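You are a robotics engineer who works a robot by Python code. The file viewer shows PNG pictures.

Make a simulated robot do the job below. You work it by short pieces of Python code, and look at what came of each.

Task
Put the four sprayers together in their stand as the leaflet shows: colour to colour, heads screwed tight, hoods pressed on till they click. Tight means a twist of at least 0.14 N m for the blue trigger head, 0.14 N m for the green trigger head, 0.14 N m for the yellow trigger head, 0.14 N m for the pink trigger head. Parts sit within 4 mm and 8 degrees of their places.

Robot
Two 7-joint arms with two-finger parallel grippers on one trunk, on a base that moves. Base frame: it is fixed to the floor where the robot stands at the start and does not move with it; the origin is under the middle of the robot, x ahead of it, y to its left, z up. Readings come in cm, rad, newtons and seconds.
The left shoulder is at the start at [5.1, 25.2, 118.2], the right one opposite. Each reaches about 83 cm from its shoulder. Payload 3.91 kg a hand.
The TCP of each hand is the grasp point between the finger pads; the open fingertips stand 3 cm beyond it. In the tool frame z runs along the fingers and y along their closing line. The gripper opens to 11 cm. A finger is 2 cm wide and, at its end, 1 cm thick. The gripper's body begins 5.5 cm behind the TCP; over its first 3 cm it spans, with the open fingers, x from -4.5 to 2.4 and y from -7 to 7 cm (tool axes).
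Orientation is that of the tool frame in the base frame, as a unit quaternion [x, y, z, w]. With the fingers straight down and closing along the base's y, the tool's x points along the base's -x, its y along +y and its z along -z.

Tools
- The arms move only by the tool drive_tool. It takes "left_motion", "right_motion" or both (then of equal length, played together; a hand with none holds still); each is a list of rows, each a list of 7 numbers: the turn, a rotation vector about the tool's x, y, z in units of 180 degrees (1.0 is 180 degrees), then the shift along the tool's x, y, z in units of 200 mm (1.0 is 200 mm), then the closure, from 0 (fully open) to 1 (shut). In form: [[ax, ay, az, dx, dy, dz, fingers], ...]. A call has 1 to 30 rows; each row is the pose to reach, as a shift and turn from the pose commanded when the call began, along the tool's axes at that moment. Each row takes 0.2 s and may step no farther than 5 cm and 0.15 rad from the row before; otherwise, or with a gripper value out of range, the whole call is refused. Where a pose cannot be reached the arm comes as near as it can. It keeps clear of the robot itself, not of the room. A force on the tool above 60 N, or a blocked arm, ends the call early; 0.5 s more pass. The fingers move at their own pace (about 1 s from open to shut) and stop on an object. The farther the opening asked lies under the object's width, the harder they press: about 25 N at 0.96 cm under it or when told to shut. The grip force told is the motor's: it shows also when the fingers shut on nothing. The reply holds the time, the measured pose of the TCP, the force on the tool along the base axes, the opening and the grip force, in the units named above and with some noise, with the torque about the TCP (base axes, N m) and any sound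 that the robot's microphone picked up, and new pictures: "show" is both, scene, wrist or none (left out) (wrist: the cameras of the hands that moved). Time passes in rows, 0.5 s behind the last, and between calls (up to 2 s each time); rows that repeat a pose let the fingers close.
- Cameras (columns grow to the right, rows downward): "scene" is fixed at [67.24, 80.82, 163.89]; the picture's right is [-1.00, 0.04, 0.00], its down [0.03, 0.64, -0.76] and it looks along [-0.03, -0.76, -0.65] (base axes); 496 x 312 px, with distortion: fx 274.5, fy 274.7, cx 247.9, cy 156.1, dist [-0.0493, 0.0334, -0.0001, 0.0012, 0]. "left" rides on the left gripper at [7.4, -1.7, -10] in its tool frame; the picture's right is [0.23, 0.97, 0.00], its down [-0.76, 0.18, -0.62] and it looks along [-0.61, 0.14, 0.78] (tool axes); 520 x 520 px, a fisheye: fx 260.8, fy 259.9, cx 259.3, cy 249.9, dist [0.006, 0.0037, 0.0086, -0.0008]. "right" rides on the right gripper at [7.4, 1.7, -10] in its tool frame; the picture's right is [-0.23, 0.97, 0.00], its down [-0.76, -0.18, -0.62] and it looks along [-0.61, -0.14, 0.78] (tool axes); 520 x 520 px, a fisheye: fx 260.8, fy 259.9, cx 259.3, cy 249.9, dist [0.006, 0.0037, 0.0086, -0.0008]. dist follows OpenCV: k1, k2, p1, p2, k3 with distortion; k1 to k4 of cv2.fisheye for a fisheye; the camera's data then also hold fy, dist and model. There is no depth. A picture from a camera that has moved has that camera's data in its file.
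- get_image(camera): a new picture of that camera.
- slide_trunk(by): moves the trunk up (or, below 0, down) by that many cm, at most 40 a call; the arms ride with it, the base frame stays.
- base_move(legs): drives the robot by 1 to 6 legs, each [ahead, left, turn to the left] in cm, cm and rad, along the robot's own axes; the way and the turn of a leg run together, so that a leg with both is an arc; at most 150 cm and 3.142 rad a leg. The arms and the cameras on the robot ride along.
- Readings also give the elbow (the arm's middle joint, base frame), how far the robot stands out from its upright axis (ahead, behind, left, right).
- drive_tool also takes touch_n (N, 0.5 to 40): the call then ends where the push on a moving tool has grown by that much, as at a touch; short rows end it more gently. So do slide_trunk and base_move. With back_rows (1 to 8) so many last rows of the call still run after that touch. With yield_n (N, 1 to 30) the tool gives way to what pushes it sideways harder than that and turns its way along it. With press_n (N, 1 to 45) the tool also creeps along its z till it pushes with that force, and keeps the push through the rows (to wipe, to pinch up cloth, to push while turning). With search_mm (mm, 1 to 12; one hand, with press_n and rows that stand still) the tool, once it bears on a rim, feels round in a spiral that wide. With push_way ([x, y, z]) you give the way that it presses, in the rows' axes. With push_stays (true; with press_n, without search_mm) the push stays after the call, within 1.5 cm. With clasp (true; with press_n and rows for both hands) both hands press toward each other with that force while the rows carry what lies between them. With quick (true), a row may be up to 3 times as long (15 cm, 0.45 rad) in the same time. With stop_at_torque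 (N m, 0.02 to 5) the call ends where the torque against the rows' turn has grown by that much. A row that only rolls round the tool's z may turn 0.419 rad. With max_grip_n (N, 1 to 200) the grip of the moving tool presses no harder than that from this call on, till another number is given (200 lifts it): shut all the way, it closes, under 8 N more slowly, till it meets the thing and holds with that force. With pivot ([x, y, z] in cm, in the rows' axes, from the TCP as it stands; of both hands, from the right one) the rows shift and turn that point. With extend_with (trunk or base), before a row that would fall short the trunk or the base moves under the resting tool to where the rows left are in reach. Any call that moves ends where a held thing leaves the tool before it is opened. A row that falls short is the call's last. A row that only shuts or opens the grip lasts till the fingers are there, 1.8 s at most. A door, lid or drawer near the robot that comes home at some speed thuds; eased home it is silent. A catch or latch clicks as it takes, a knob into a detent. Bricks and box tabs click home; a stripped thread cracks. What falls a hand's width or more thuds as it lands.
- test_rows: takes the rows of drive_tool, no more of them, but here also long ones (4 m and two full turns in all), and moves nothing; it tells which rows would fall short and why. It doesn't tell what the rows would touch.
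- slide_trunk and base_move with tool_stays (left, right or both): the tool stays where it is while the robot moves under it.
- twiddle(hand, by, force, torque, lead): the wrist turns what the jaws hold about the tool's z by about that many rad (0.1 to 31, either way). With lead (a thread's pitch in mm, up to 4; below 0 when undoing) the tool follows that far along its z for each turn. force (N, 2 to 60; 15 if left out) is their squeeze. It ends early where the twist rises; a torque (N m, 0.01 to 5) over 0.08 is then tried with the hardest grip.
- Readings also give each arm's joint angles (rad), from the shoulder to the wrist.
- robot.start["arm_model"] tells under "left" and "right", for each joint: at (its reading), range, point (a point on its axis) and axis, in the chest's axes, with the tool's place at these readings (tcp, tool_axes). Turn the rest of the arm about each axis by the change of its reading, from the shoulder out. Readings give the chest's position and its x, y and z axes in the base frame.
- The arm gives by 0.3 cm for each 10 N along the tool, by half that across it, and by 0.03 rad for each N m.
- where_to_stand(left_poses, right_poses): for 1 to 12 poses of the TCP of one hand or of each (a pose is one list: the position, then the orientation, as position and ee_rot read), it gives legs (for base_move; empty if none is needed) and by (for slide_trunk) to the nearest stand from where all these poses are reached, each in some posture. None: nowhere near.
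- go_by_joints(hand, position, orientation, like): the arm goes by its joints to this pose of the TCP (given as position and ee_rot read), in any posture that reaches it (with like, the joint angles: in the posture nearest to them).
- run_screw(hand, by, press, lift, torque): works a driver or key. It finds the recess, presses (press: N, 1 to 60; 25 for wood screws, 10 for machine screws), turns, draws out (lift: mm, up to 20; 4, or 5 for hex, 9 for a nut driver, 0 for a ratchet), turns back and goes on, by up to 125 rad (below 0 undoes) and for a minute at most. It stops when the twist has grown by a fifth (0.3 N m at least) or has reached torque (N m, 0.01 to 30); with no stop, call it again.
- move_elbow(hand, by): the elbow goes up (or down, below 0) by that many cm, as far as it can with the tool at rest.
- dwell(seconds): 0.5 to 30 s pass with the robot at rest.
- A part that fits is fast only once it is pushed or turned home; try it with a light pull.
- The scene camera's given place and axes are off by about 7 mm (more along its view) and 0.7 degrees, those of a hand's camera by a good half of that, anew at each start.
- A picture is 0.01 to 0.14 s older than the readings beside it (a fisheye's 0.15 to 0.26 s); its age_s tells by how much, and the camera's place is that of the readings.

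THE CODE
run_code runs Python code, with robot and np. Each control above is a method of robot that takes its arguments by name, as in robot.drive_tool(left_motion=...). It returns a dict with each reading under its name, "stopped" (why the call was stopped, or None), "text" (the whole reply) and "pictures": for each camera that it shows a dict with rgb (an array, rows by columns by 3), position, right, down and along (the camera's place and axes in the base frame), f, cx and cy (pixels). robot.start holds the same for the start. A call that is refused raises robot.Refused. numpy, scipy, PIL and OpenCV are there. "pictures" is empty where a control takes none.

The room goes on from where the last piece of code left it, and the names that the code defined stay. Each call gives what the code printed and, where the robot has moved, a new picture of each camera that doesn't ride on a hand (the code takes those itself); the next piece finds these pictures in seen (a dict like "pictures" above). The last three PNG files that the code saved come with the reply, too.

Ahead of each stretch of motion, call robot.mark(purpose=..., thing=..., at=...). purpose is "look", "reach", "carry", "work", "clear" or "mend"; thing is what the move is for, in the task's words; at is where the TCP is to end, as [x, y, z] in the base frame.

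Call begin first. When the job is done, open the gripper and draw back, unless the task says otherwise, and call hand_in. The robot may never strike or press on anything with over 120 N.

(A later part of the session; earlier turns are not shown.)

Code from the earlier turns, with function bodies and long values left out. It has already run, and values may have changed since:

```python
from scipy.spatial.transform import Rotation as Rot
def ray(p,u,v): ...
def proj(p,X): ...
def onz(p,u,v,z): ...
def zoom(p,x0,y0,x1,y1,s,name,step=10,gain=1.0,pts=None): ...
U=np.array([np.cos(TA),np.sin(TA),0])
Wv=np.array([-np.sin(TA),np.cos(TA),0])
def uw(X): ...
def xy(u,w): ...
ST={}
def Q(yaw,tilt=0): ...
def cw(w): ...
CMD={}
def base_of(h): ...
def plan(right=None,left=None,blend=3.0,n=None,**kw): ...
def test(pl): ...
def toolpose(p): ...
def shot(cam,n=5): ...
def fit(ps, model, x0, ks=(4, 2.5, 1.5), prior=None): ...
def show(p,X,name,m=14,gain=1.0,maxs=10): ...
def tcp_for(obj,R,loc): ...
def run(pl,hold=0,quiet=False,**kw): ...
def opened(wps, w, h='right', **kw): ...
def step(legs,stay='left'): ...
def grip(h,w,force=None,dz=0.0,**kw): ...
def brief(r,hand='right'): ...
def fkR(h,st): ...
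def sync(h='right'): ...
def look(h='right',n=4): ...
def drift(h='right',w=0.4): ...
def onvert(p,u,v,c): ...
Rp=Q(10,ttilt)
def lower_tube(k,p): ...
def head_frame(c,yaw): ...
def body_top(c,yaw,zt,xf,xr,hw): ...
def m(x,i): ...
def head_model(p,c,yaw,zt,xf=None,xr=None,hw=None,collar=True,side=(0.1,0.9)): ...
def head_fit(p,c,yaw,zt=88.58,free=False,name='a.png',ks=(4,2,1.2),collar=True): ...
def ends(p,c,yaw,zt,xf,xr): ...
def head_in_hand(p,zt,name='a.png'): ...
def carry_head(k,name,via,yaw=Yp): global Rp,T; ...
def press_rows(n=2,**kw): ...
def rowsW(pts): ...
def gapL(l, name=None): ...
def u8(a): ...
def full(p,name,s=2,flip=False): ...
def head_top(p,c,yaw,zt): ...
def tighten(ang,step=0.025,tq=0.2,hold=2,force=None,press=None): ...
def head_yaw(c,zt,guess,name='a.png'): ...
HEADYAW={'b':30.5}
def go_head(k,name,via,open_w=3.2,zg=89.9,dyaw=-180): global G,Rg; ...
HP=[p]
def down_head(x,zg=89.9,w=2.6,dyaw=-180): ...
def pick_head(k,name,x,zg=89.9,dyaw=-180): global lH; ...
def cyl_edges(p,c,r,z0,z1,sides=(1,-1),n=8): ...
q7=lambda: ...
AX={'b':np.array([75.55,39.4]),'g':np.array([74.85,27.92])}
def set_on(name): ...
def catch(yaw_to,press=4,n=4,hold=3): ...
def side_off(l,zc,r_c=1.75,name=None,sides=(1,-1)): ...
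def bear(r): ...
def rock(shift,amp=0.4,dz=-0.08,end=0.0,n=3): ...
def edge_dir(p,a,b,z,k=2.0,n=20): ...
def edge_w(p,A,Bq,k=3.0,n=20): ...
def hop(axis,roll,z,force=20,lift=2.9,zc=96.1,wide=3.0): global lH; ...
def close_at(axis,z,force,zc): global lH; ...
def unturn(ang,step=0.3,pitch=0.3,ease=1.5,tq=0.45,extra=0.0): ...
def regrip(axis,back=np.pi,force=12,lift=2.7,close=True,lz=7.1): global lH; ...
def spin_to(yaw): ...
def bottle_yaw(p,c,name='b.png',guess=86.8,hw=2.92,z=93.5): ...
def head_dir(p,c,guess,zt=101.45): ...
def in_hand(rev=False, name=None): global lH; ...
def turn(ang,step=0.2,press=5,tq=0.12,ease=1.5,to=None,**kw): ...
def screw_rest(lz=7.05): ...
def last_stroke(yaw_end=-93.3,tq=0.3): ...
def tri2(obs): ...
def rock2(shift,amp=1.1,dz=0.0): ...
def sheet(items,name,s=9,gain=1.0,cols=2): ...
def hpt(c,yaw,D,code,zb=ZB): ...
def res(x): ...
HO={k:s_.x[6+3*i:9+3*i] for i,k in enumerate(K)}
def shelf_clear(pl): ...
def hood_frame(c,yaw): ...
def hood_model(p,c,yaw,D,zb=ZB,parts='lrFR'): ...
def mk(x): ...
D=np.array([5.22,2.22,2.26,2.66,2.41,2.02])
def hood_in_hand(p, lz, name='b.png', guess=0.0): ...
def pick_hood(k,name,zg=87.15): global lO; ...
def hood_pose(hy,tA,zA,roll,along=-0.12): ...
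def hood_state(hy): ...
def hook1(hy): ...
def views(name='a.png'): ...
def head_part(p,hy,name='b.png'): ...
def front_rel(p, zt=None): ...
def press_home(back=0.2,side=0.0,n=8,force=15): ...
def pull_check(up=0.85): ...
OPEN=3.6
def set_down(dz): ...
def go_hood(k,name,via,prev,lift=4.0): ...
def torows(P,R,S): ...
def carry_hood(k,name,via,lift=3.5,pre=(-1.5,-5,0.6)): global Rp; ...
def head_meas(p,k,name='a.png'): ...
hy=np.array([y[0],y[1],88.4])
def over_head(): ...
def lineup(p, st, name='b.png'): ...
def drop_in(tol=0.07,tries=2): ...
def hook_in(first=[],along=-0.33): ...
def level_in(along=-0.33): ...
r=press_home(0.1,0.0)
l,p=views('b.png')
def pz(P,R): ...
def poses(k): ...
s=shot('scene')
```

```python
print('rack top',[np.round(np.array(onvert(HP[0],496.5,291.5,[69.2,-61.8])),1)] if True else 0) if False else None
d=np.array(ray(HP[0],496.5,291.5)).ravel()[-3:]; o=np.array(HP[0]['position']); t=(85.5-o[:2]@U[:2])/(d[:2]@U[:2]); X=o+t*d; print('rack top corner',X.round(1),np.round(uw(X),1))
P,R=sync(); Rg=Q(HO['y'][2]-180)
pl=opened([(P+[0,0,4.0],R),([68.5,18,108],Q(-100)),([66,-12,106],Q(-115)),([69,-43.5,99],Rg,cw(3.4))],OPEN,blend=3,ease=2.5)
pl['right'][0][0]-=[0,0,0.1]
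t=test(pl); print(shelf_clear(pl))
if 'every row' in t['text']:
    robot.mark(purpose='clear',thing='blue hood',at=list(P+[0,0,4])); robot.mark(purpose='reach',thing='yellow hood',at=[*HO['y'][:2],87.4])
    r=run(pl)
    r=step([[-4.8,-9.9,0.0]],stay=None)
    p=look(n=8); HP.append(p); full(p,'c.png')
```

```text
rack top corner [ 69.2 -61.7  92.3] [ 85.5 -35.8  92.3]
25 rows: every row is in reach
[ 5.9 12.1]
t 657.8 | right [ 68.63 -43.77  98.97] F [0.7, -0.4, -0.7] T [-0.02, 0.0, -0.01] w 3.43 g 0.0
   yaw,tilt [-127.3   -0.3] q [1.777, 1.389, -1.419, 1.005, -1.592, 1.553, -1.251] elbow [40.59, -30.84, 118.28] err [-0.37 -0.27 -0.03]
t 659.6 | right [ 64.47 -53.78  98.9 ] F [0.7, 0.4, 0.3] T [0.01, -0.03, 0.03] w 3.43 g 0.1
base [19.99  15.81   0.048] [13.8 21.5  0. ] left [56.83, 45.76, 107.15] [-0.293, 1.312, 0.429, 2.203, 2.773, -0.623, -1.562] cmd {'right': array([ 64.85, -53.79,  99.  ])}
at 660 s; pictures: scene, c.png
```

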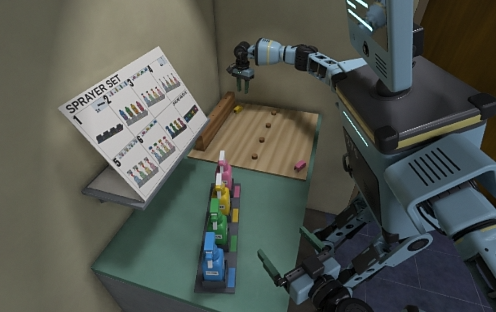

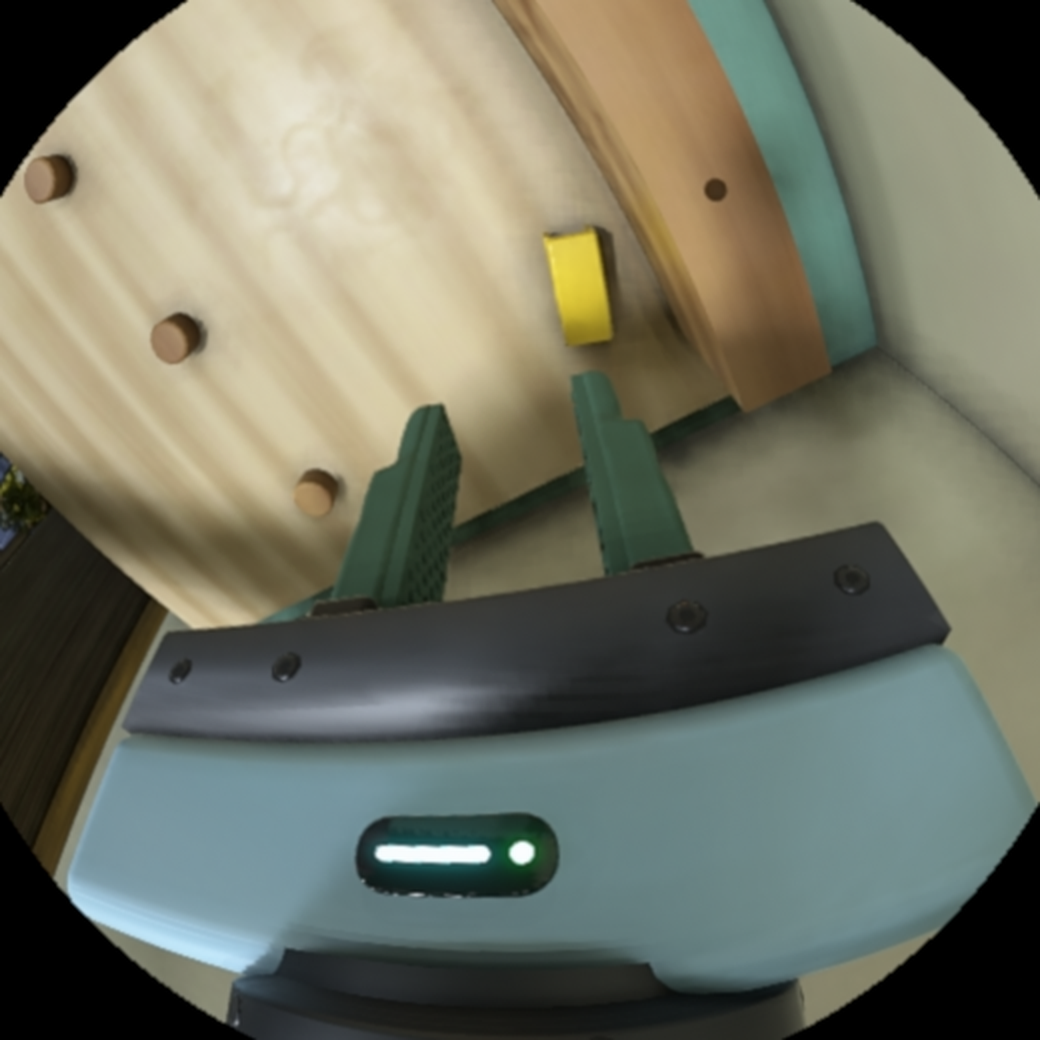

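```python
x,e=fit(p,lambda x,i:hood_model(p,x[:2],x[2],D),HO['y'],ks=(6,2.5,1.2)); print('hood',x.round(2),round(e,2),np.round(uw(np.r_[x[:2],0]),2))
for nm,uv,z in(('foot',(337.5,163),83.2),('foot',(300,85),83.2),('top',(372,206),92.35),('top',(315,88),92.35)):
    X=np.array(onz(p,*uv,z)).ravel(); print(nm,np.round(uw(X),2))
pts=np.vstack([hood_model(p,x[:2],x[2],D)[0]]+[np.r_[np.array(xy(85.5,w))[:2],z] for w in np.arange(-36,-22,1.0) for z in(83.2,92.35)])
zoom(p,255,70,395,220,7,'a.png',pts=proj(p,pts))
# finger outline in the tool frame, from the hand camera
P,R=toolpose(p)
F=[P+R.apply([1.0,3.43/2+t,z]) for t,z in((0,3.25),(1.0,3.25),(1.0,0.8),(1.5,0.8),(1.5,-2),(1.5,-4.5),(2.0,-4.5))]
zoom(p,270,170,370,300,8,'b.png',gain=1.5,pts=proj(p,np.array(F)))
```

```text
hood [ 67.16 -55.54  52.35] 0.13 [ 81.6 -30.6   0. ]
foot [ 85.  -35.5  83.2]
foot [ 85.3 -26.5  83.2]
top [ 85.2 -35.7  92.4]
top [ 84.9 -26.1  92.4]
at 660 s; pictures: a.png, b.png
```

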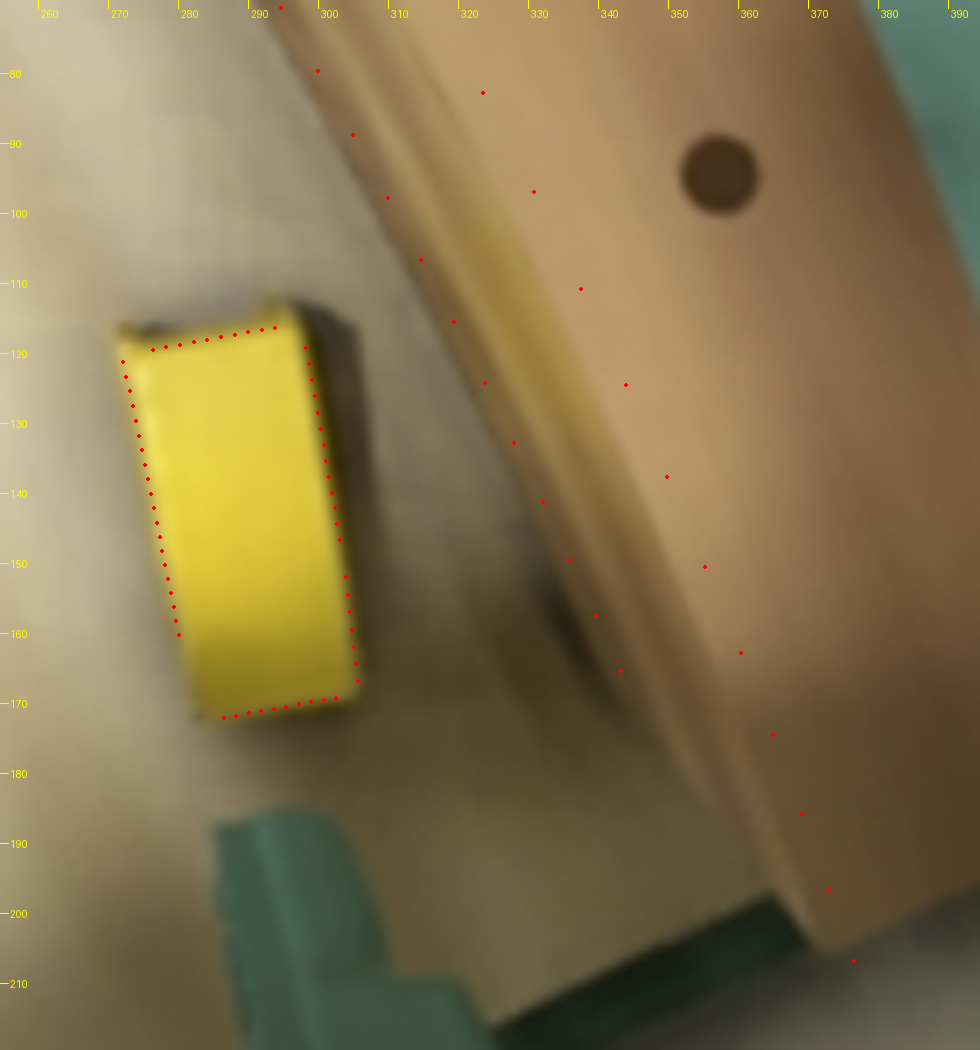

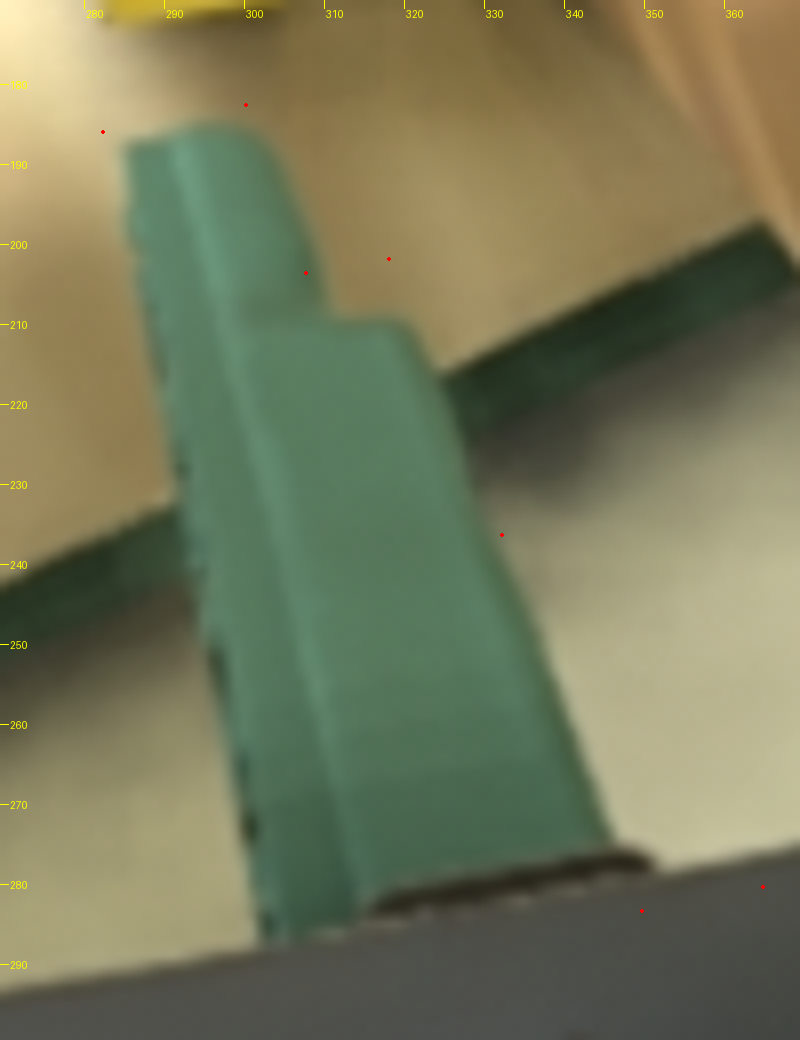

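```python
HO['y']=x.copy()
def ygrip(c,up=0.0,side=-0.1,roll=6):
    R=Q(c[2]-180)*Rot.from_rotvec([-np.radians(roll),0,0]); M=np.r_[c[:2],84.9]
    return M+R.apply([0,side,-2.5-up]),R
def rack_clear(P,R,w,uR=85.15,zR=92.35):
    pts=[[x_,w/2+t,z] for x_ in(-1,1) for t,z in((1.0,3.25),(1.45,0),(1.55,-4.2),(1.55,-5.5))]+[[x_,y_,-5.5] for x_ in(-4.5,2.4) for y_ in np.arange(2,7.1,0.5)]
    X=P+R.apply(pts); u=X[:,:2]@U[:2]; d=np.maximum(uR-u,X[:,2]-zR); return d[:8].min().round(2),d[8:].min().round(2)
G,Rg=ygrip(x); print(G.round(2),rack_clear(G,Rg,3.2))
sync(); pl=plan(right=[(*ygrip(x,7),cw(3.2)),(*ygrip(x,3.0),cw(3.2))],blend=2,ease=2,v=3); t=test(pl)
t2=test(plan(right=[ygrip(x,7),ygrip(x,0)]))
if 'every row' in t['text'] and 'every row' in t2['text']:
    robot.mark(purpose='reach',thing='yellow hood',at=list(G))
    r=run(pl,hold=2); p=look(n=8)
    x2,e=fit(p,lambda x,i:hood_model(p,x[:2],x[2],D),x,ks=(4,2,1.2)); print('hood',x2.round(2),round(e,2))
    show(p,hood_model(p,x2[:2],x2[2],D)[0],'a.png',m=60,gain=1.3); P,R=fkR('right',ST); print('tcp',P.round(2),'want',ygrip(x2,3.0)[0].round(2))
```

```text
[ 66.87 -55.32  87.38] (np.float64(0.72), np.float64(0.86))
6 rows: every row is in reach
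5 rows: every row is in reach
t 661.3 | right [ 66.68 -55.08  90.64] F [0.4, -0.2, 0.6] T [0.03, -0.04, 0.01] w 3.2 g 0.1
   yaw,tilt [-1.277e+02  1.000e-01] q [1.592, 1.309, -1.447, 0.888, -1.541, 1.258, -1.285] elbow [38.46, -39.95, 115.63] err [0.06 0.05 0.28]
hood [ 67.16 -55.58  52.7 ] 0.18
tcp [ 66.61 -55.25  90.66] want [ 66.62 -55.17  90.36]
at 661 s; pictures: scene, a.png
```

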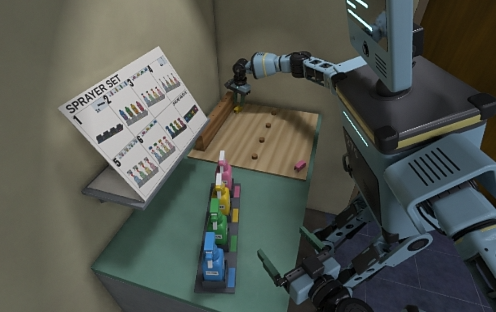

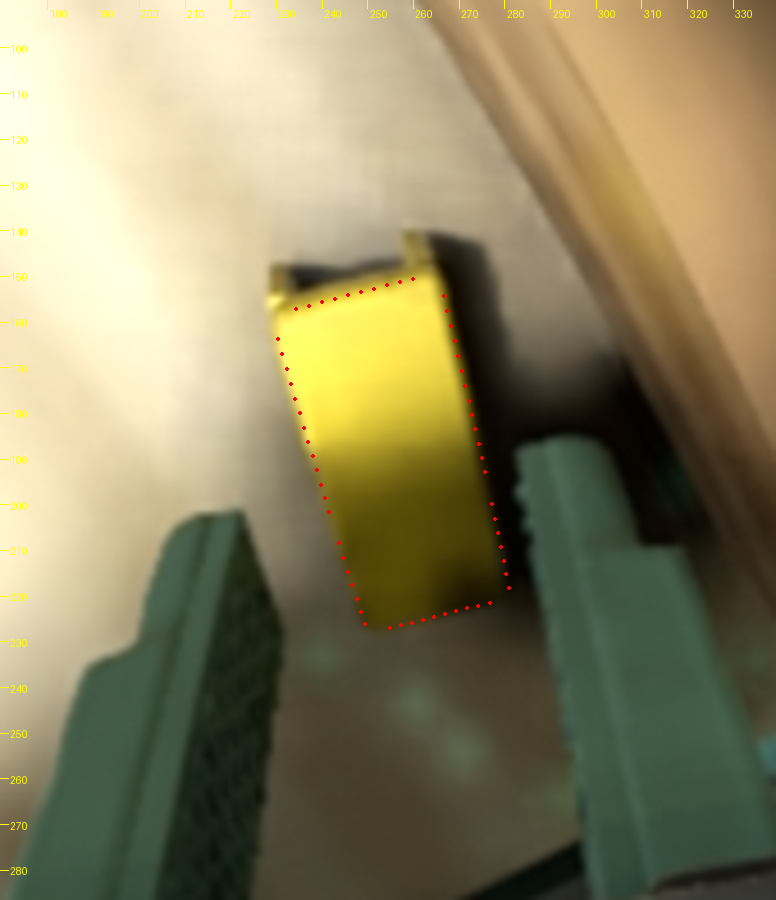

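```python
HO['y']=x2.copy(); sync()
r=run(plan(right=[ygrip(x2,0.05)],v=0.9,ease=1),hold=1,touch_n=5); P,R=fkR('right',ST); print(P.round(2),ygrip(x2)[0].round(2),rack_clear(P,R,3.2))
p=look(n=6); x3,e=fit(p,lambda x,i:hood_model(p,x[:2],x[2],D,parts='lFR'),x2,ks=(4,2,1.2)); print('hood',x3.round(2),round(e,2))
show(p,hood_model(p,x3[:2],x3[2],D)[0],'a.png',m=45,gain=1.3)
d=R.inv().apply(np.r_[x3[:2],84.9]-P); print('hood mid in tool',d.round(2))
if not r['stopped'] and np.linalg.norm(d[:2])<0.4:
    r=grip('right',None,force=20); p=look(n=6); P,R=fkR('right',ST); lO=hood_in_hand(p,(P[2]-83.3)/np.cos(np.radians(6)))
```

```text
t 663.0 | right [ 67.   -55.22  87.16] F [0.5, 0.6, -1.1] T [-0.01, 0.04, -0.02] w 3.2 g 0.1
   yaw,tilt [-127.2    0. ] q [1.518, 1.255, -1.449, 0.805, -1.497, 1.187, -1.333] elbow [39.31, -39.27, 114.42] err [ 0.14  0.14 -0.27]
[ 66.85 -55.3   87.19] [ 66.87 -55.36  87.38] (np.float64(0.75), np.float64(0.68))
hood [ 67.33 -55.31  53.19] 0.17
hood mid in tool [0.28 0.15 2.32]
t 663.9 | right [ 67.01 -55.22  87.2 ] F [0.2, -0.8, -0.2] T [-0.02, -0.01, 0.01] w 2.24 g 19.5
   hood in hand [ 0.023 -0.043] 4.02 0.08
at 664 s; pictures: scene, a.png, b.png
```

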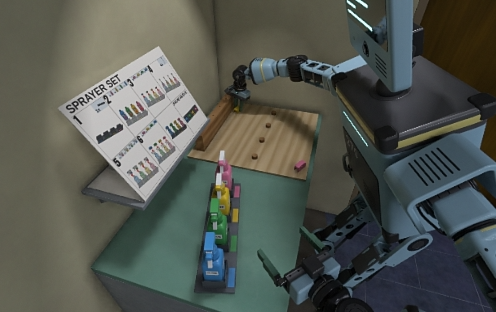

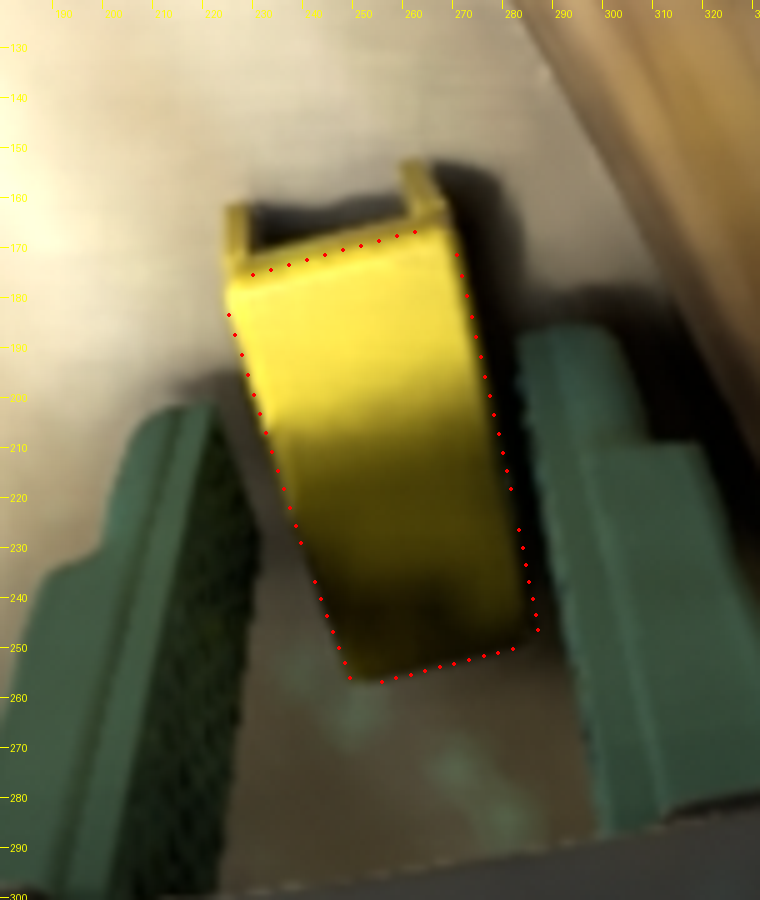

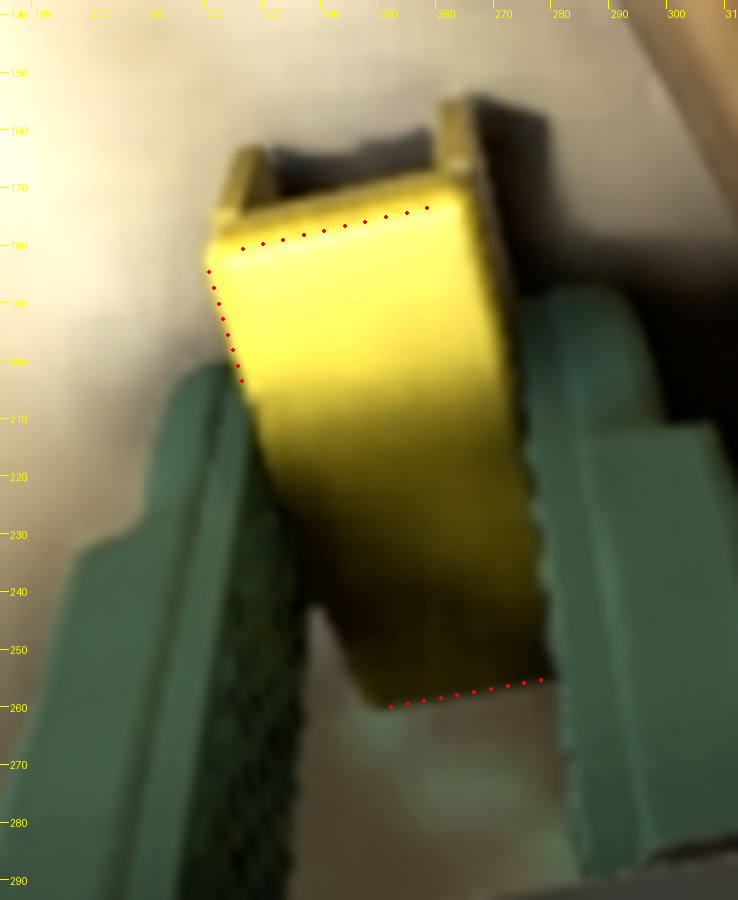

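```python
lO=np.array([0.0,-0.02,4.0]); ZT=101.75
def carry_hood(k,name,via,lift=3.5,pre=(-1.5,-5,0.6)):
    global Rp
    drift(w=0.3); P,R=CMD['right']; Rp=Q(HEADYAW[k]-180); f,s=hood_frame(0,HEADYAW[k])
    C=np.r_[AX[k],0]; T=tcp_for(C+[0,0,ZT],Rp,lO); H=T+Rp.apply([-0.8,-3.9,0])+[0,0,0.9]
    pl=plan(right=[(P+R.apply([0,0,-lift]),R)]+via+[(H+np.array(pre),Rp),(H,Rp)],blend=3,ease=2.5); t=test(pl); cl=shelf_clear(pl); print('clear',cl)
    if 'every row' not in t['text'] or cl[0]<1.2: return None
    robot.mark(purpose='carry',thing=name,at=list(T-[0,0,1.8]))
    r=run(pl,hold=2); p=look(n=8); zoom(p,170,80,390,300,4.5,'b.png',step=20); y=head_meas(p,k); hood_in_hand(p,lO[2],name=None,guess=lO[0])
    return p,y
res_=carry_hood('y','yellow hood',[([63.5,-48,97],Q(-122)),([64.5,-15,106],Q(-103))],lift=4.5)
```

```text
22 rows: every row is in reach
clear [8.4 2. ]
t 668.8 | right [ 70.29  15.77 106.65] F [-0.9, -0.4, 0.0] T [0.0, 0.01, -0.01] w 2.24 g 19.8
   yaw,tilt [-90.8   0.1] q [1.948, 0.236, -1.41, 1.47, -1.571, 1.738, -0.269] elbow [58.78, -12.56, 120.62] err [0.12 0.1  0.  ]
head [74.115 16.377 89.578] 0.14 free z [ 74.125  16.362  89.546 101.685] 0.15
   hood in hand [ 0.042 -0.016] 4.0 0.2
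at 669 s; pictures: scene, b.png, a.png
```

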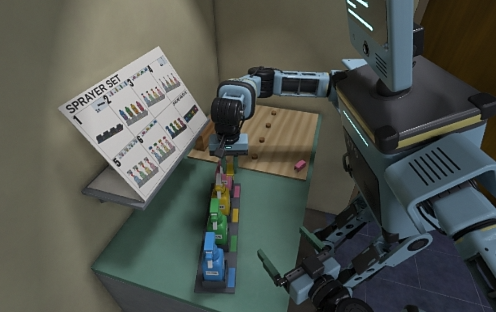

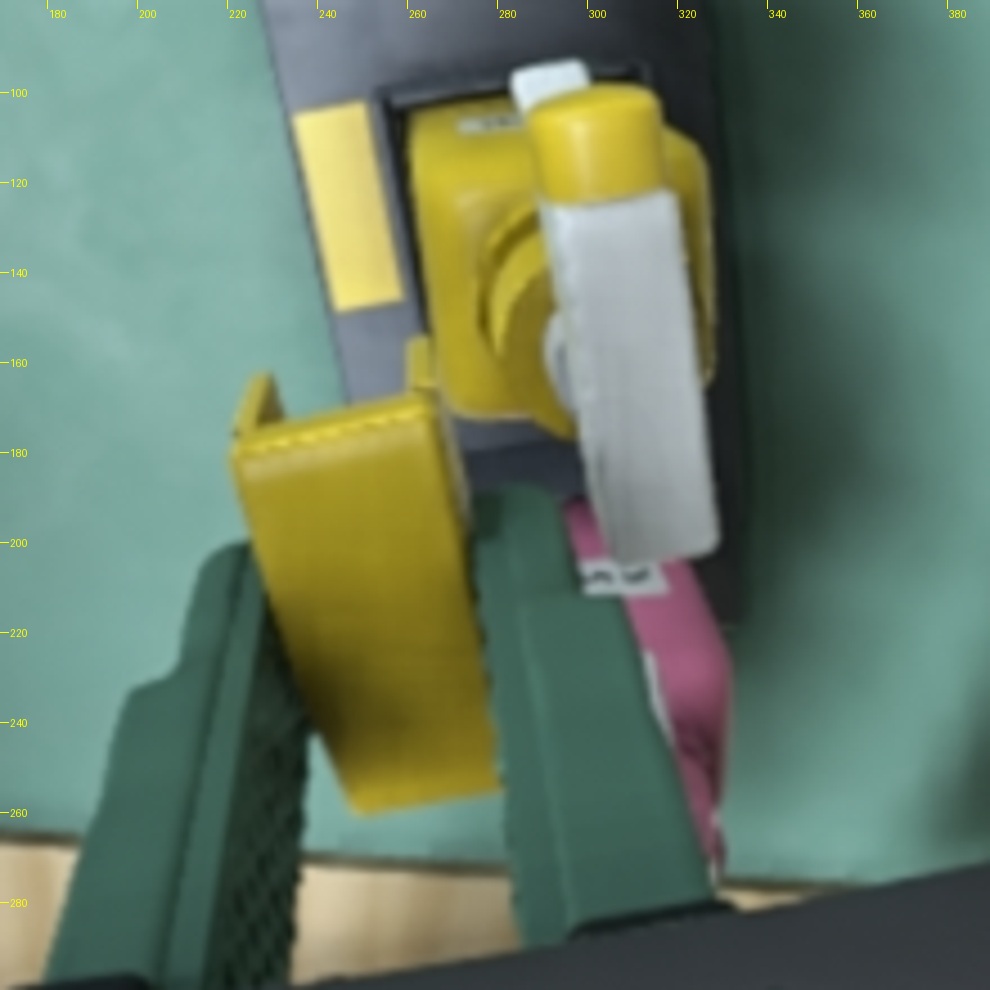

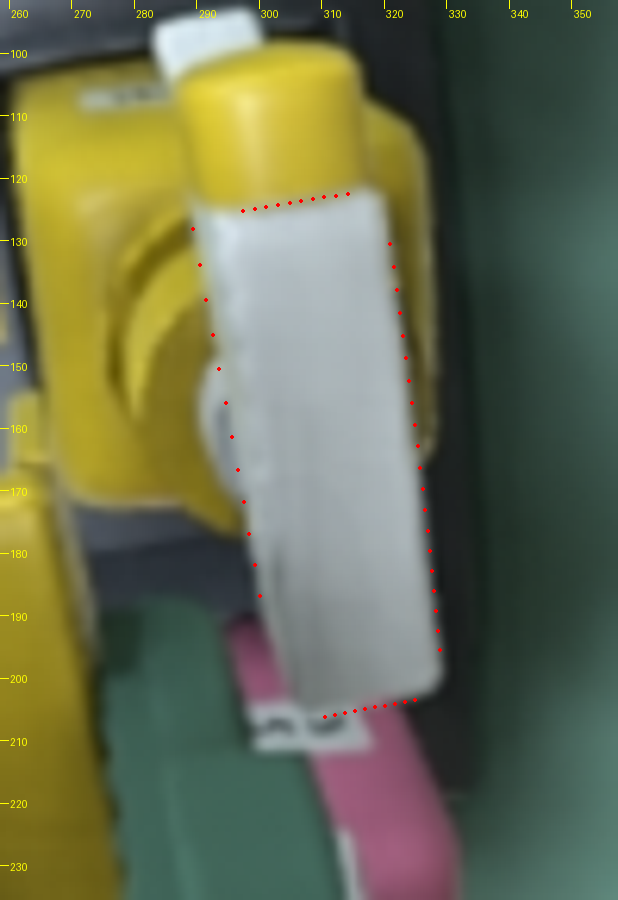

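```python
hy=np.array([74.115,16.377,89.5]); lO=np.array([0.03,-0.02,4.0]); ZT=101.78
def hook_from_hover(along=-0.33):
    sync()
    pl=plan(right=[hood_pose(hy,-2.8,0.45,12,along),hood_pose(hy,-1.55,-0.03,14,along),hood_pose(hy,-1.2,-0.05,14,along),hood_pose(hy,-0.78,-0.05,14,along)],v=0.8,w=0.1,ease=2,blend=0.4); t=test(pl)
    if 'every row' not in t['text']: return None,None
    r=run(pl,hold=1,quiet=True); brief(r); return r,hood_state(hy)
r,st=hook_from_hover(); l,p=views()
```

```text
7 rows: every row is in reach
t 670.5 | right [ 73.15  15.79 105.8 ] F [0.4, 0.4, -0.6] T [0.01, -0.01, 0.04] w 2.24 g 19.8
   along, tA, zA, zB, dyaw, pitch [-0.51 -0.94 -0.12  0.27  0.08  0.15]
at 671 s; pictures: scene, a.png
```

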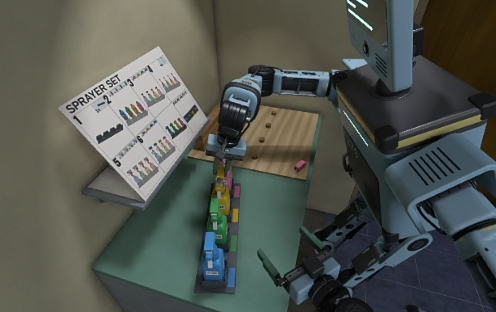

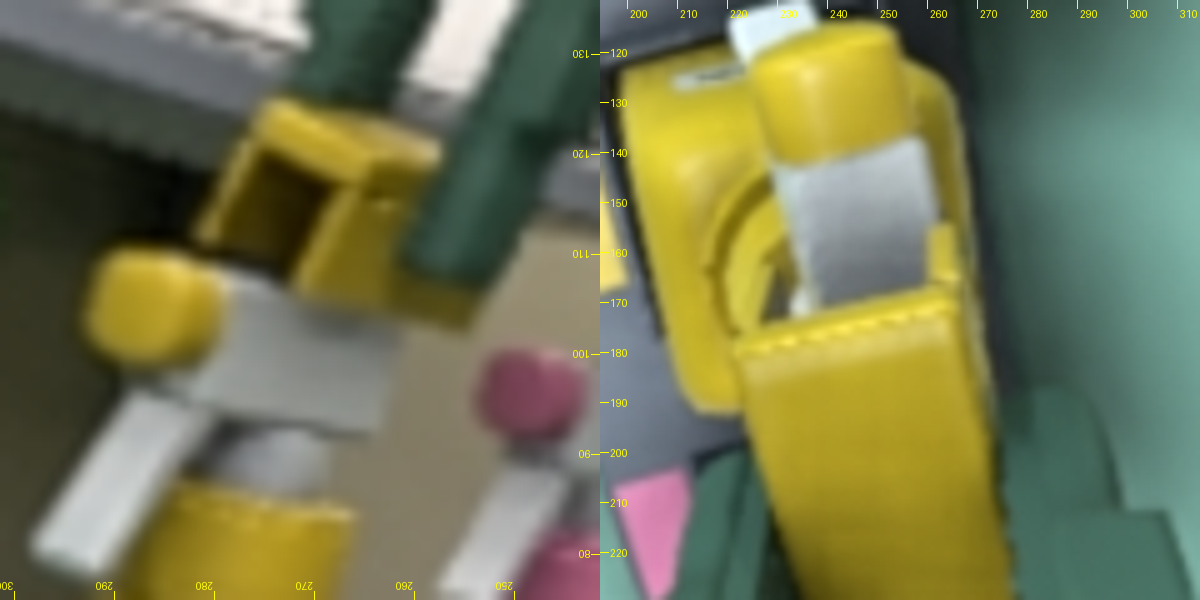

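```python
def level_in(t0=-0.72,along=-0.33,first=True):
    sync()
    w=([hood_pose(hy,t0-0.15,-0.24,14,along),hood_pose(hy,t0+0.02,-0.24,14,along)] if first else [])+[hood_pose(hy,t0,-0.28,6.5,along),hood_pose(hy,t0-0.04,-0.38,0,along),hood_pose(hy,t0-0.08,-0.9,0,along),hood_pose(hy,t0-0.08,-1.2,0,0.14)]
    r=run(plan(right=w,v=0.4,w=0.06,ease=1,blend=0.1),touch_n=5); return r,hood_state(hy)
robot.mark(purpose='work',thing='yellow hood',at=list(hood_pose(hy,-0.83,-1.85,0,0.05)[0]))
r,st=level_in(-0.71); l,p=views(); a1=front_rel(p)
```

```text
t 672.8 | right [ 74.14  16.6  104.69] F [0.6, -0.4, -0.6] T [0.02, -0.01, 0.04] w 2.24 g 19.4
   yaw,tilt [-90.4  -0.2] q [1.927, 0.166, -1.433, 1.272, -1.613, 1.698, -0.408] elbow [59.04, -9.75, 119.66] err [-0.04  0.11  0.11]
   along, tA, zA, zB, dyaw, pitch [ 0.31 -0.75 -1.23 -1.23  0.05  0.2 ]
   head front is 3.062 ahead of the hood centre (score 0.59)
at 673 s; pictures: scene, a.png
```

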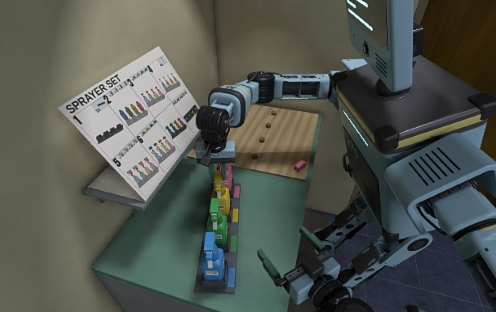

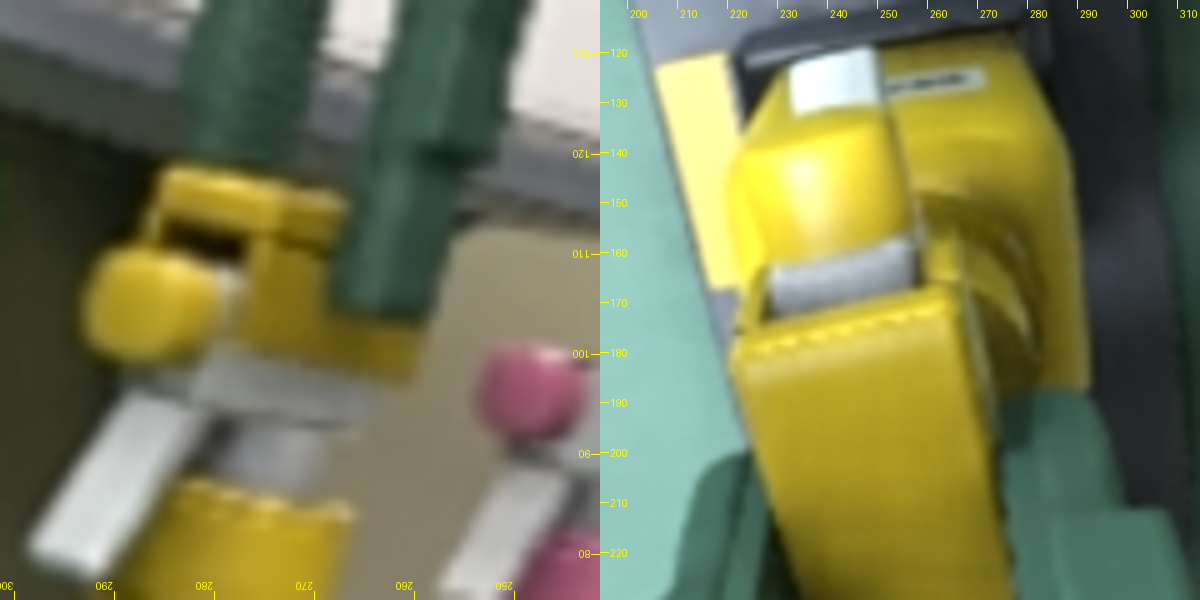

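```python
r=press_home(0.14,0.0)
l,p=views('b.png')
if 'snap' in r['text'] or 'click' in r['text']: st=pull_check(0.95)
```

```text
t 674.6 | right [ 74.04  16.67 103.97] F [0.1, -2.6, 14.4] T [-0.08, 0.09, 0.01] w 2.24 g 19.4
   >> heard: snap
   along, tA, zA, zB, dyaw, pitch [ 0.26 -0.89 -1.78 -1.78  0.11  0.22]
['heard: snap']
   head front is 3.107 ahead of the hood centre (score 0.56)
t 676.1 | right [ 74.21  16.53 104.25] F [-0.9, 0.2, -0.4] T [-0.01, 0.12, 0.0] w 2.24 g 19.8
   yaw,tilt [-90.5  -0.2] q [1.922, 0.168, -1.436, 1.272, -1.614, 1.695, -0.412] elbow [59.09, -9.89, 119.45] err [ 0.15 -0.06 -0.7 ]
   along, tA, zA, zB, dyaw, pitch [ 0.19 -0.78 -1.56 -1.57  0.16  0.14]
   mean force [-0.39, 0.45, -1.18]
   head front is 3.11 ahead of the hood centre (score 0.56)
at 676 s; pictures: scene, b.png, a.png
```

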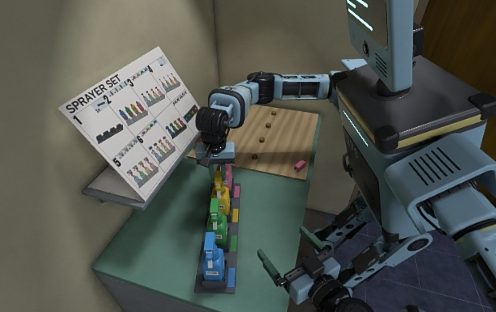

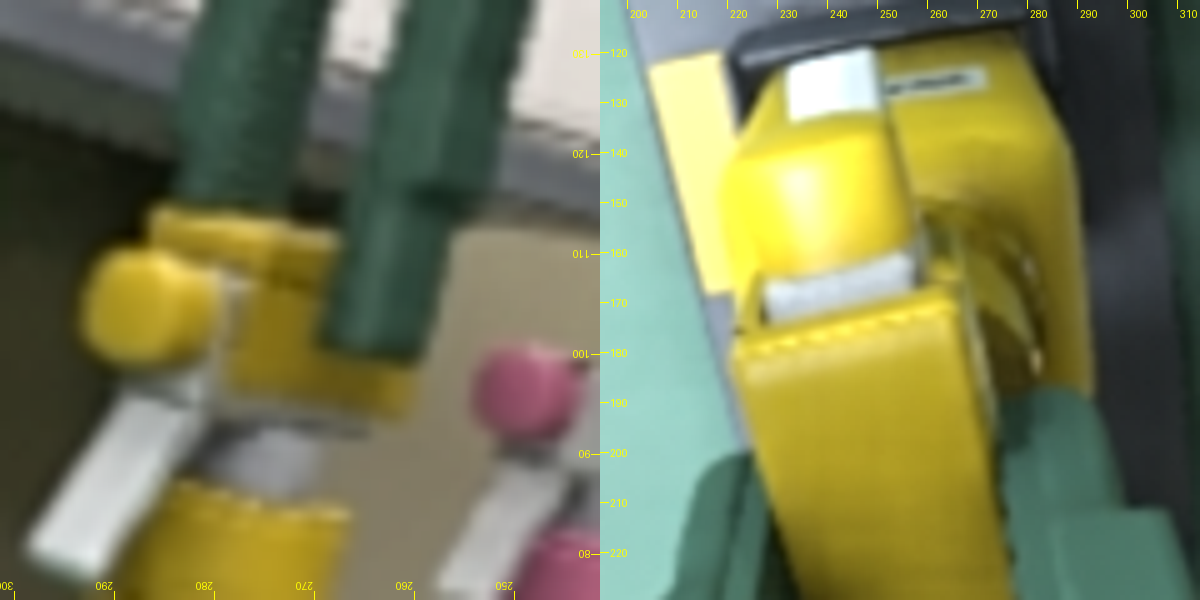

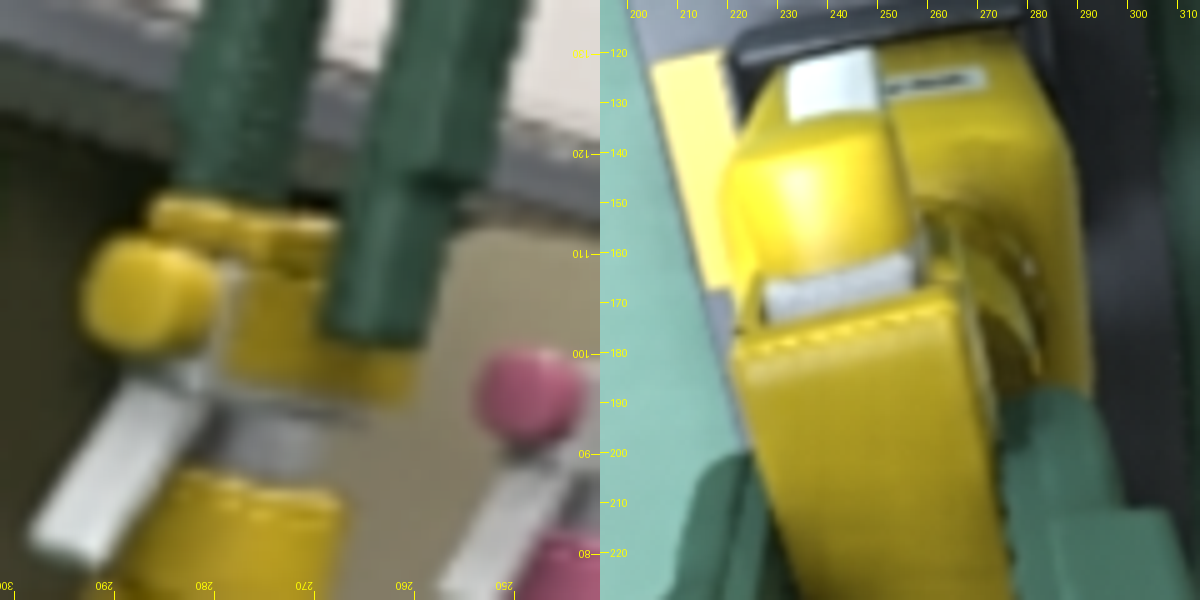

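```python
o=robot.where_to_stand(right_poses=poses('p')); print(o['text'])
P,R=sync(); Rg=Q(HO['p'][2]-180)
pl=opened([(P+[0,0,4.0],R),([67,3,107.5],Q(-108)),([58.5,-12.5,98.5],Rg,cw(4.2))],OPEN,blend=3,ease=2.5); t=test(pl); print(shelf_clear(pl))
dW=-14.5*U[:2]+3*Wv[:2]; h=ST['robot x, y, heading'][2]; leg=[float(dW@[np.cos(h),np.sin(h)]),float(dW@[-np.sin(h),np.cos(h)]),0.0]; print(dW,leg)
if 'every row' in t['text']:
    r=set_down(-0.24); P,R=base_of('right')
    pl=opened([(P+[0,0,4.0],R),([67,3,107.5],Q(-108)),([58.5,-12.5,98.5],Rg,cw(4.2))],OPEN,blend=3,ease=2.5)
    robot.mark(purpose='clear',thing='yellow hood',at=list(P+[0,0,4])); robot.mark(purpose='reach',thing='pink hood',at=[*HO['p'][:2],87.15])
    r=run(pl)
    r=step([leg],stay=None)
    p=look(n=8); HP.append(p); full(p,'c.png')
    x,e=fit(p,lambda x,i:hood_model(p,x[:2],x[2],D,parts='lFR'),HO['p'],ks=(6,2.5,1.2)); print('hood',x.round(2),round(e,2)); show(p,hood_model(p,x[:2],x[2],D)[0],'a.png',m=25)
```

```text
legs: [[0.0, 22.5, 0.0]]
by: 0.0
13 rows: every row is in reach
[ 6.3 21.1]
[-12.73331488   7.55729397] [-12.356038089870728, 8.15955407615292, 0.0]
t 680.3 | right [ 58.55 -12.38  98.4 ] F [-0.5, 0.6, -0.3] T [-0.03, -0.03, 0.04] w 4.16 g 0.0
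   yaw,tilt [-137.5   -0.2] q [1.698, 1.201, -1.377, 2.257, -1.649, 1.604, 0.358] elbow [41.61, -38.43, 116.45] err [ 0.05  0.12 -0.1 ]
t 682.3 | right [45.65 -5.08 98.52] F [0.4, 0.7, 0.4] T [0.0, 0.02, -0.01] w 4.16 g 0.0
base [ 7.23  23.29   0.045] [-0.7 24.4  0. ] left [44.36, 53.21, 107.13] [-0.293, 1.312, 0.424, 2.203, 2.775, -0.621, -1.566] cmd {'right': array([45.65, -5.11, 98.5 ])}
hood [41.52 -6.97 41.18] 0.22
at 682 s; pictures: scene, c.png, a.png
```

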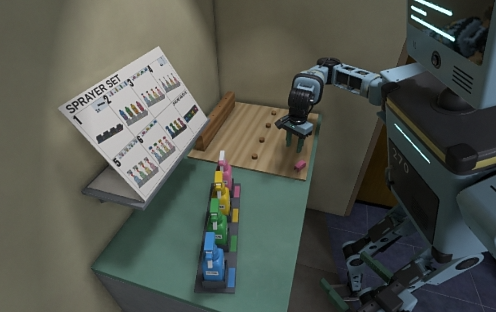

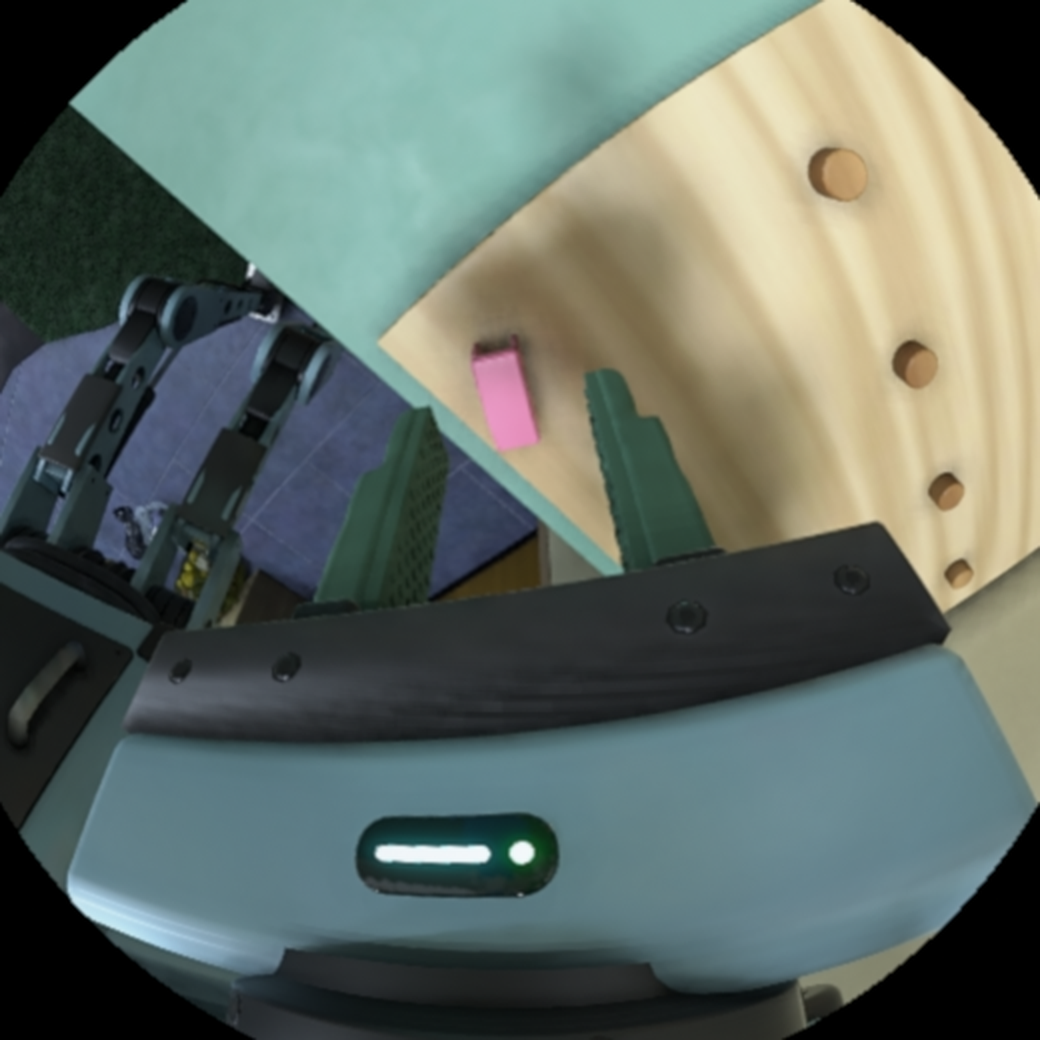

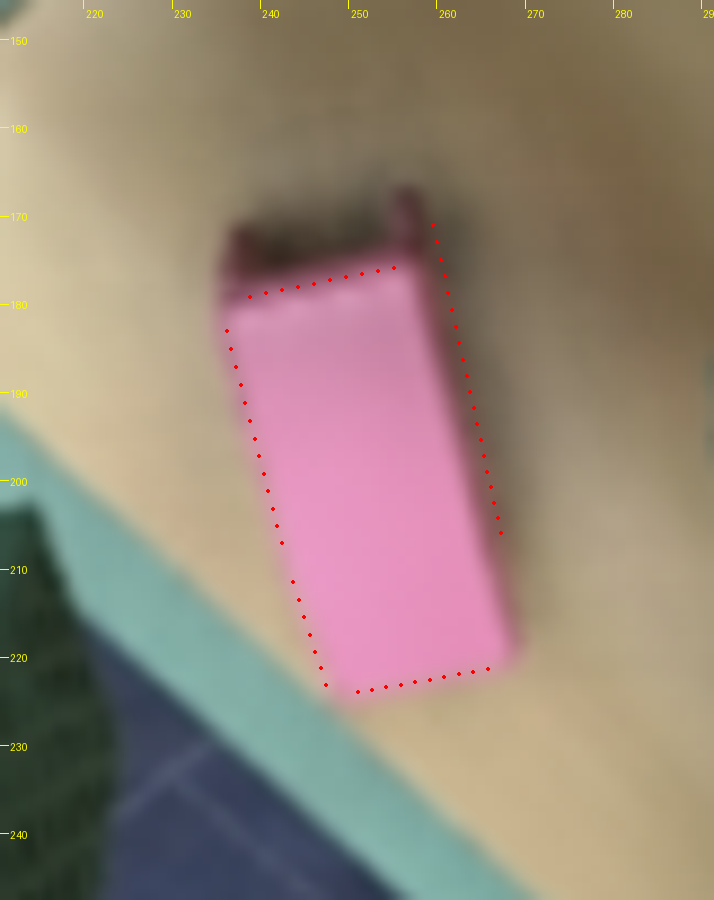

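```python
x,e=fit(p,lambda x,i:hood_model(p,x[:2],x[2],D),x,ks=(2,1.2)); print(x.round(2),e); HO['p']=x.copy()
sync(); Rg=Q(x[2]-180); G=np.r_[x[:2],87.15]; Rp=Q(HEADYAW['p']-180); T=np.r_[AX['p'],103.4]
t=test(plan(right=[(G+[0,0,5],Rg),(G,Rg),(G+[0,0,4],Rg),([56,-4,104],Q(-115)),(T+[-4,0,3.3],Rp),(T+[-1,0,2.3],Rp*Rot.from_rotvec([-0.25,0,0])),(T,Rp)],blend=1,ease=0.5))
if 'every row' in t['text']:
    robot.mark(purpose='reach',thing='pink hood',at=list(G))
    r=run(plan(right=[(G+[0,0,7],Rg),(G+[0,0,4.5],Rg)],blend=2,ease=1.5),hold=2); p=look(n=8)
    x,e=fit(p,lambda x,i:hood_model(p,x[:2],x[2],D),x,ks=(4,2,1.2)); print(x.round(2),e); show(p,hood_model(p,x[:2],x[2],D)[0],'c.png',m=25)
    if e<0.4 and np.linalg.norm(x[:2]-HO['p'][:2])<0.5: HO['p']=x.copy(); p=pick_hood('p','pink hood',zg=87.25)
```

```text
[41.46 -6.88 39.44] 0.4407757684895601
16 rows: every row is in reach
t 683.6 | right [41.55 -7.11 91.77] F [-0.7, 1.7, 0.2] T [0.03, 0.03, 0.0] w 4.16 g 0.1
   yaw,tilt [-1.405e+02 -1.000e-01] q [1.529, 1.316, -1.456, 2.346, -1.834, 1.447, 0.396] elbow [24.84, -32.48, 115.42] err [ 0.09 -0.23  0.12]
[41.4  -6.84 43.07] 0.2989680922572832
t 685.2 | right [41.23 -6.72 87.31] F [0.8, 0.8, 0.2] T [0.01, 0.0, 0.01] w 3.28 g 0.1
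   yaw,tilt [-1.372e+02  1.000e-01] q [1.435, 1.281, -1.508, 2.302, -1.955, 1.365, 0.354] elbow [25.11, -32.17, 113.6] err [-0.17  0.12  0.06]
tcp [41.23 -6.74 87.21] [-137.1    0. ]
hood [41.36 -6.86 43.45] 0.2
offset in tool [0.01 0.18 0.  ]
t 685.7 | right [41.37 -6.79 87.31] F [-0.6, 1.4, -0.5] T [0.01, -0.01, 0.0] w 2.28 g 15.3
   hood in hand [ 0.015 -0.094] 4.05 0.21
tilt [-1.371e+02 -8.000e-02]
at 686 s; pictures: scene, c.png, a.png, b.png
```

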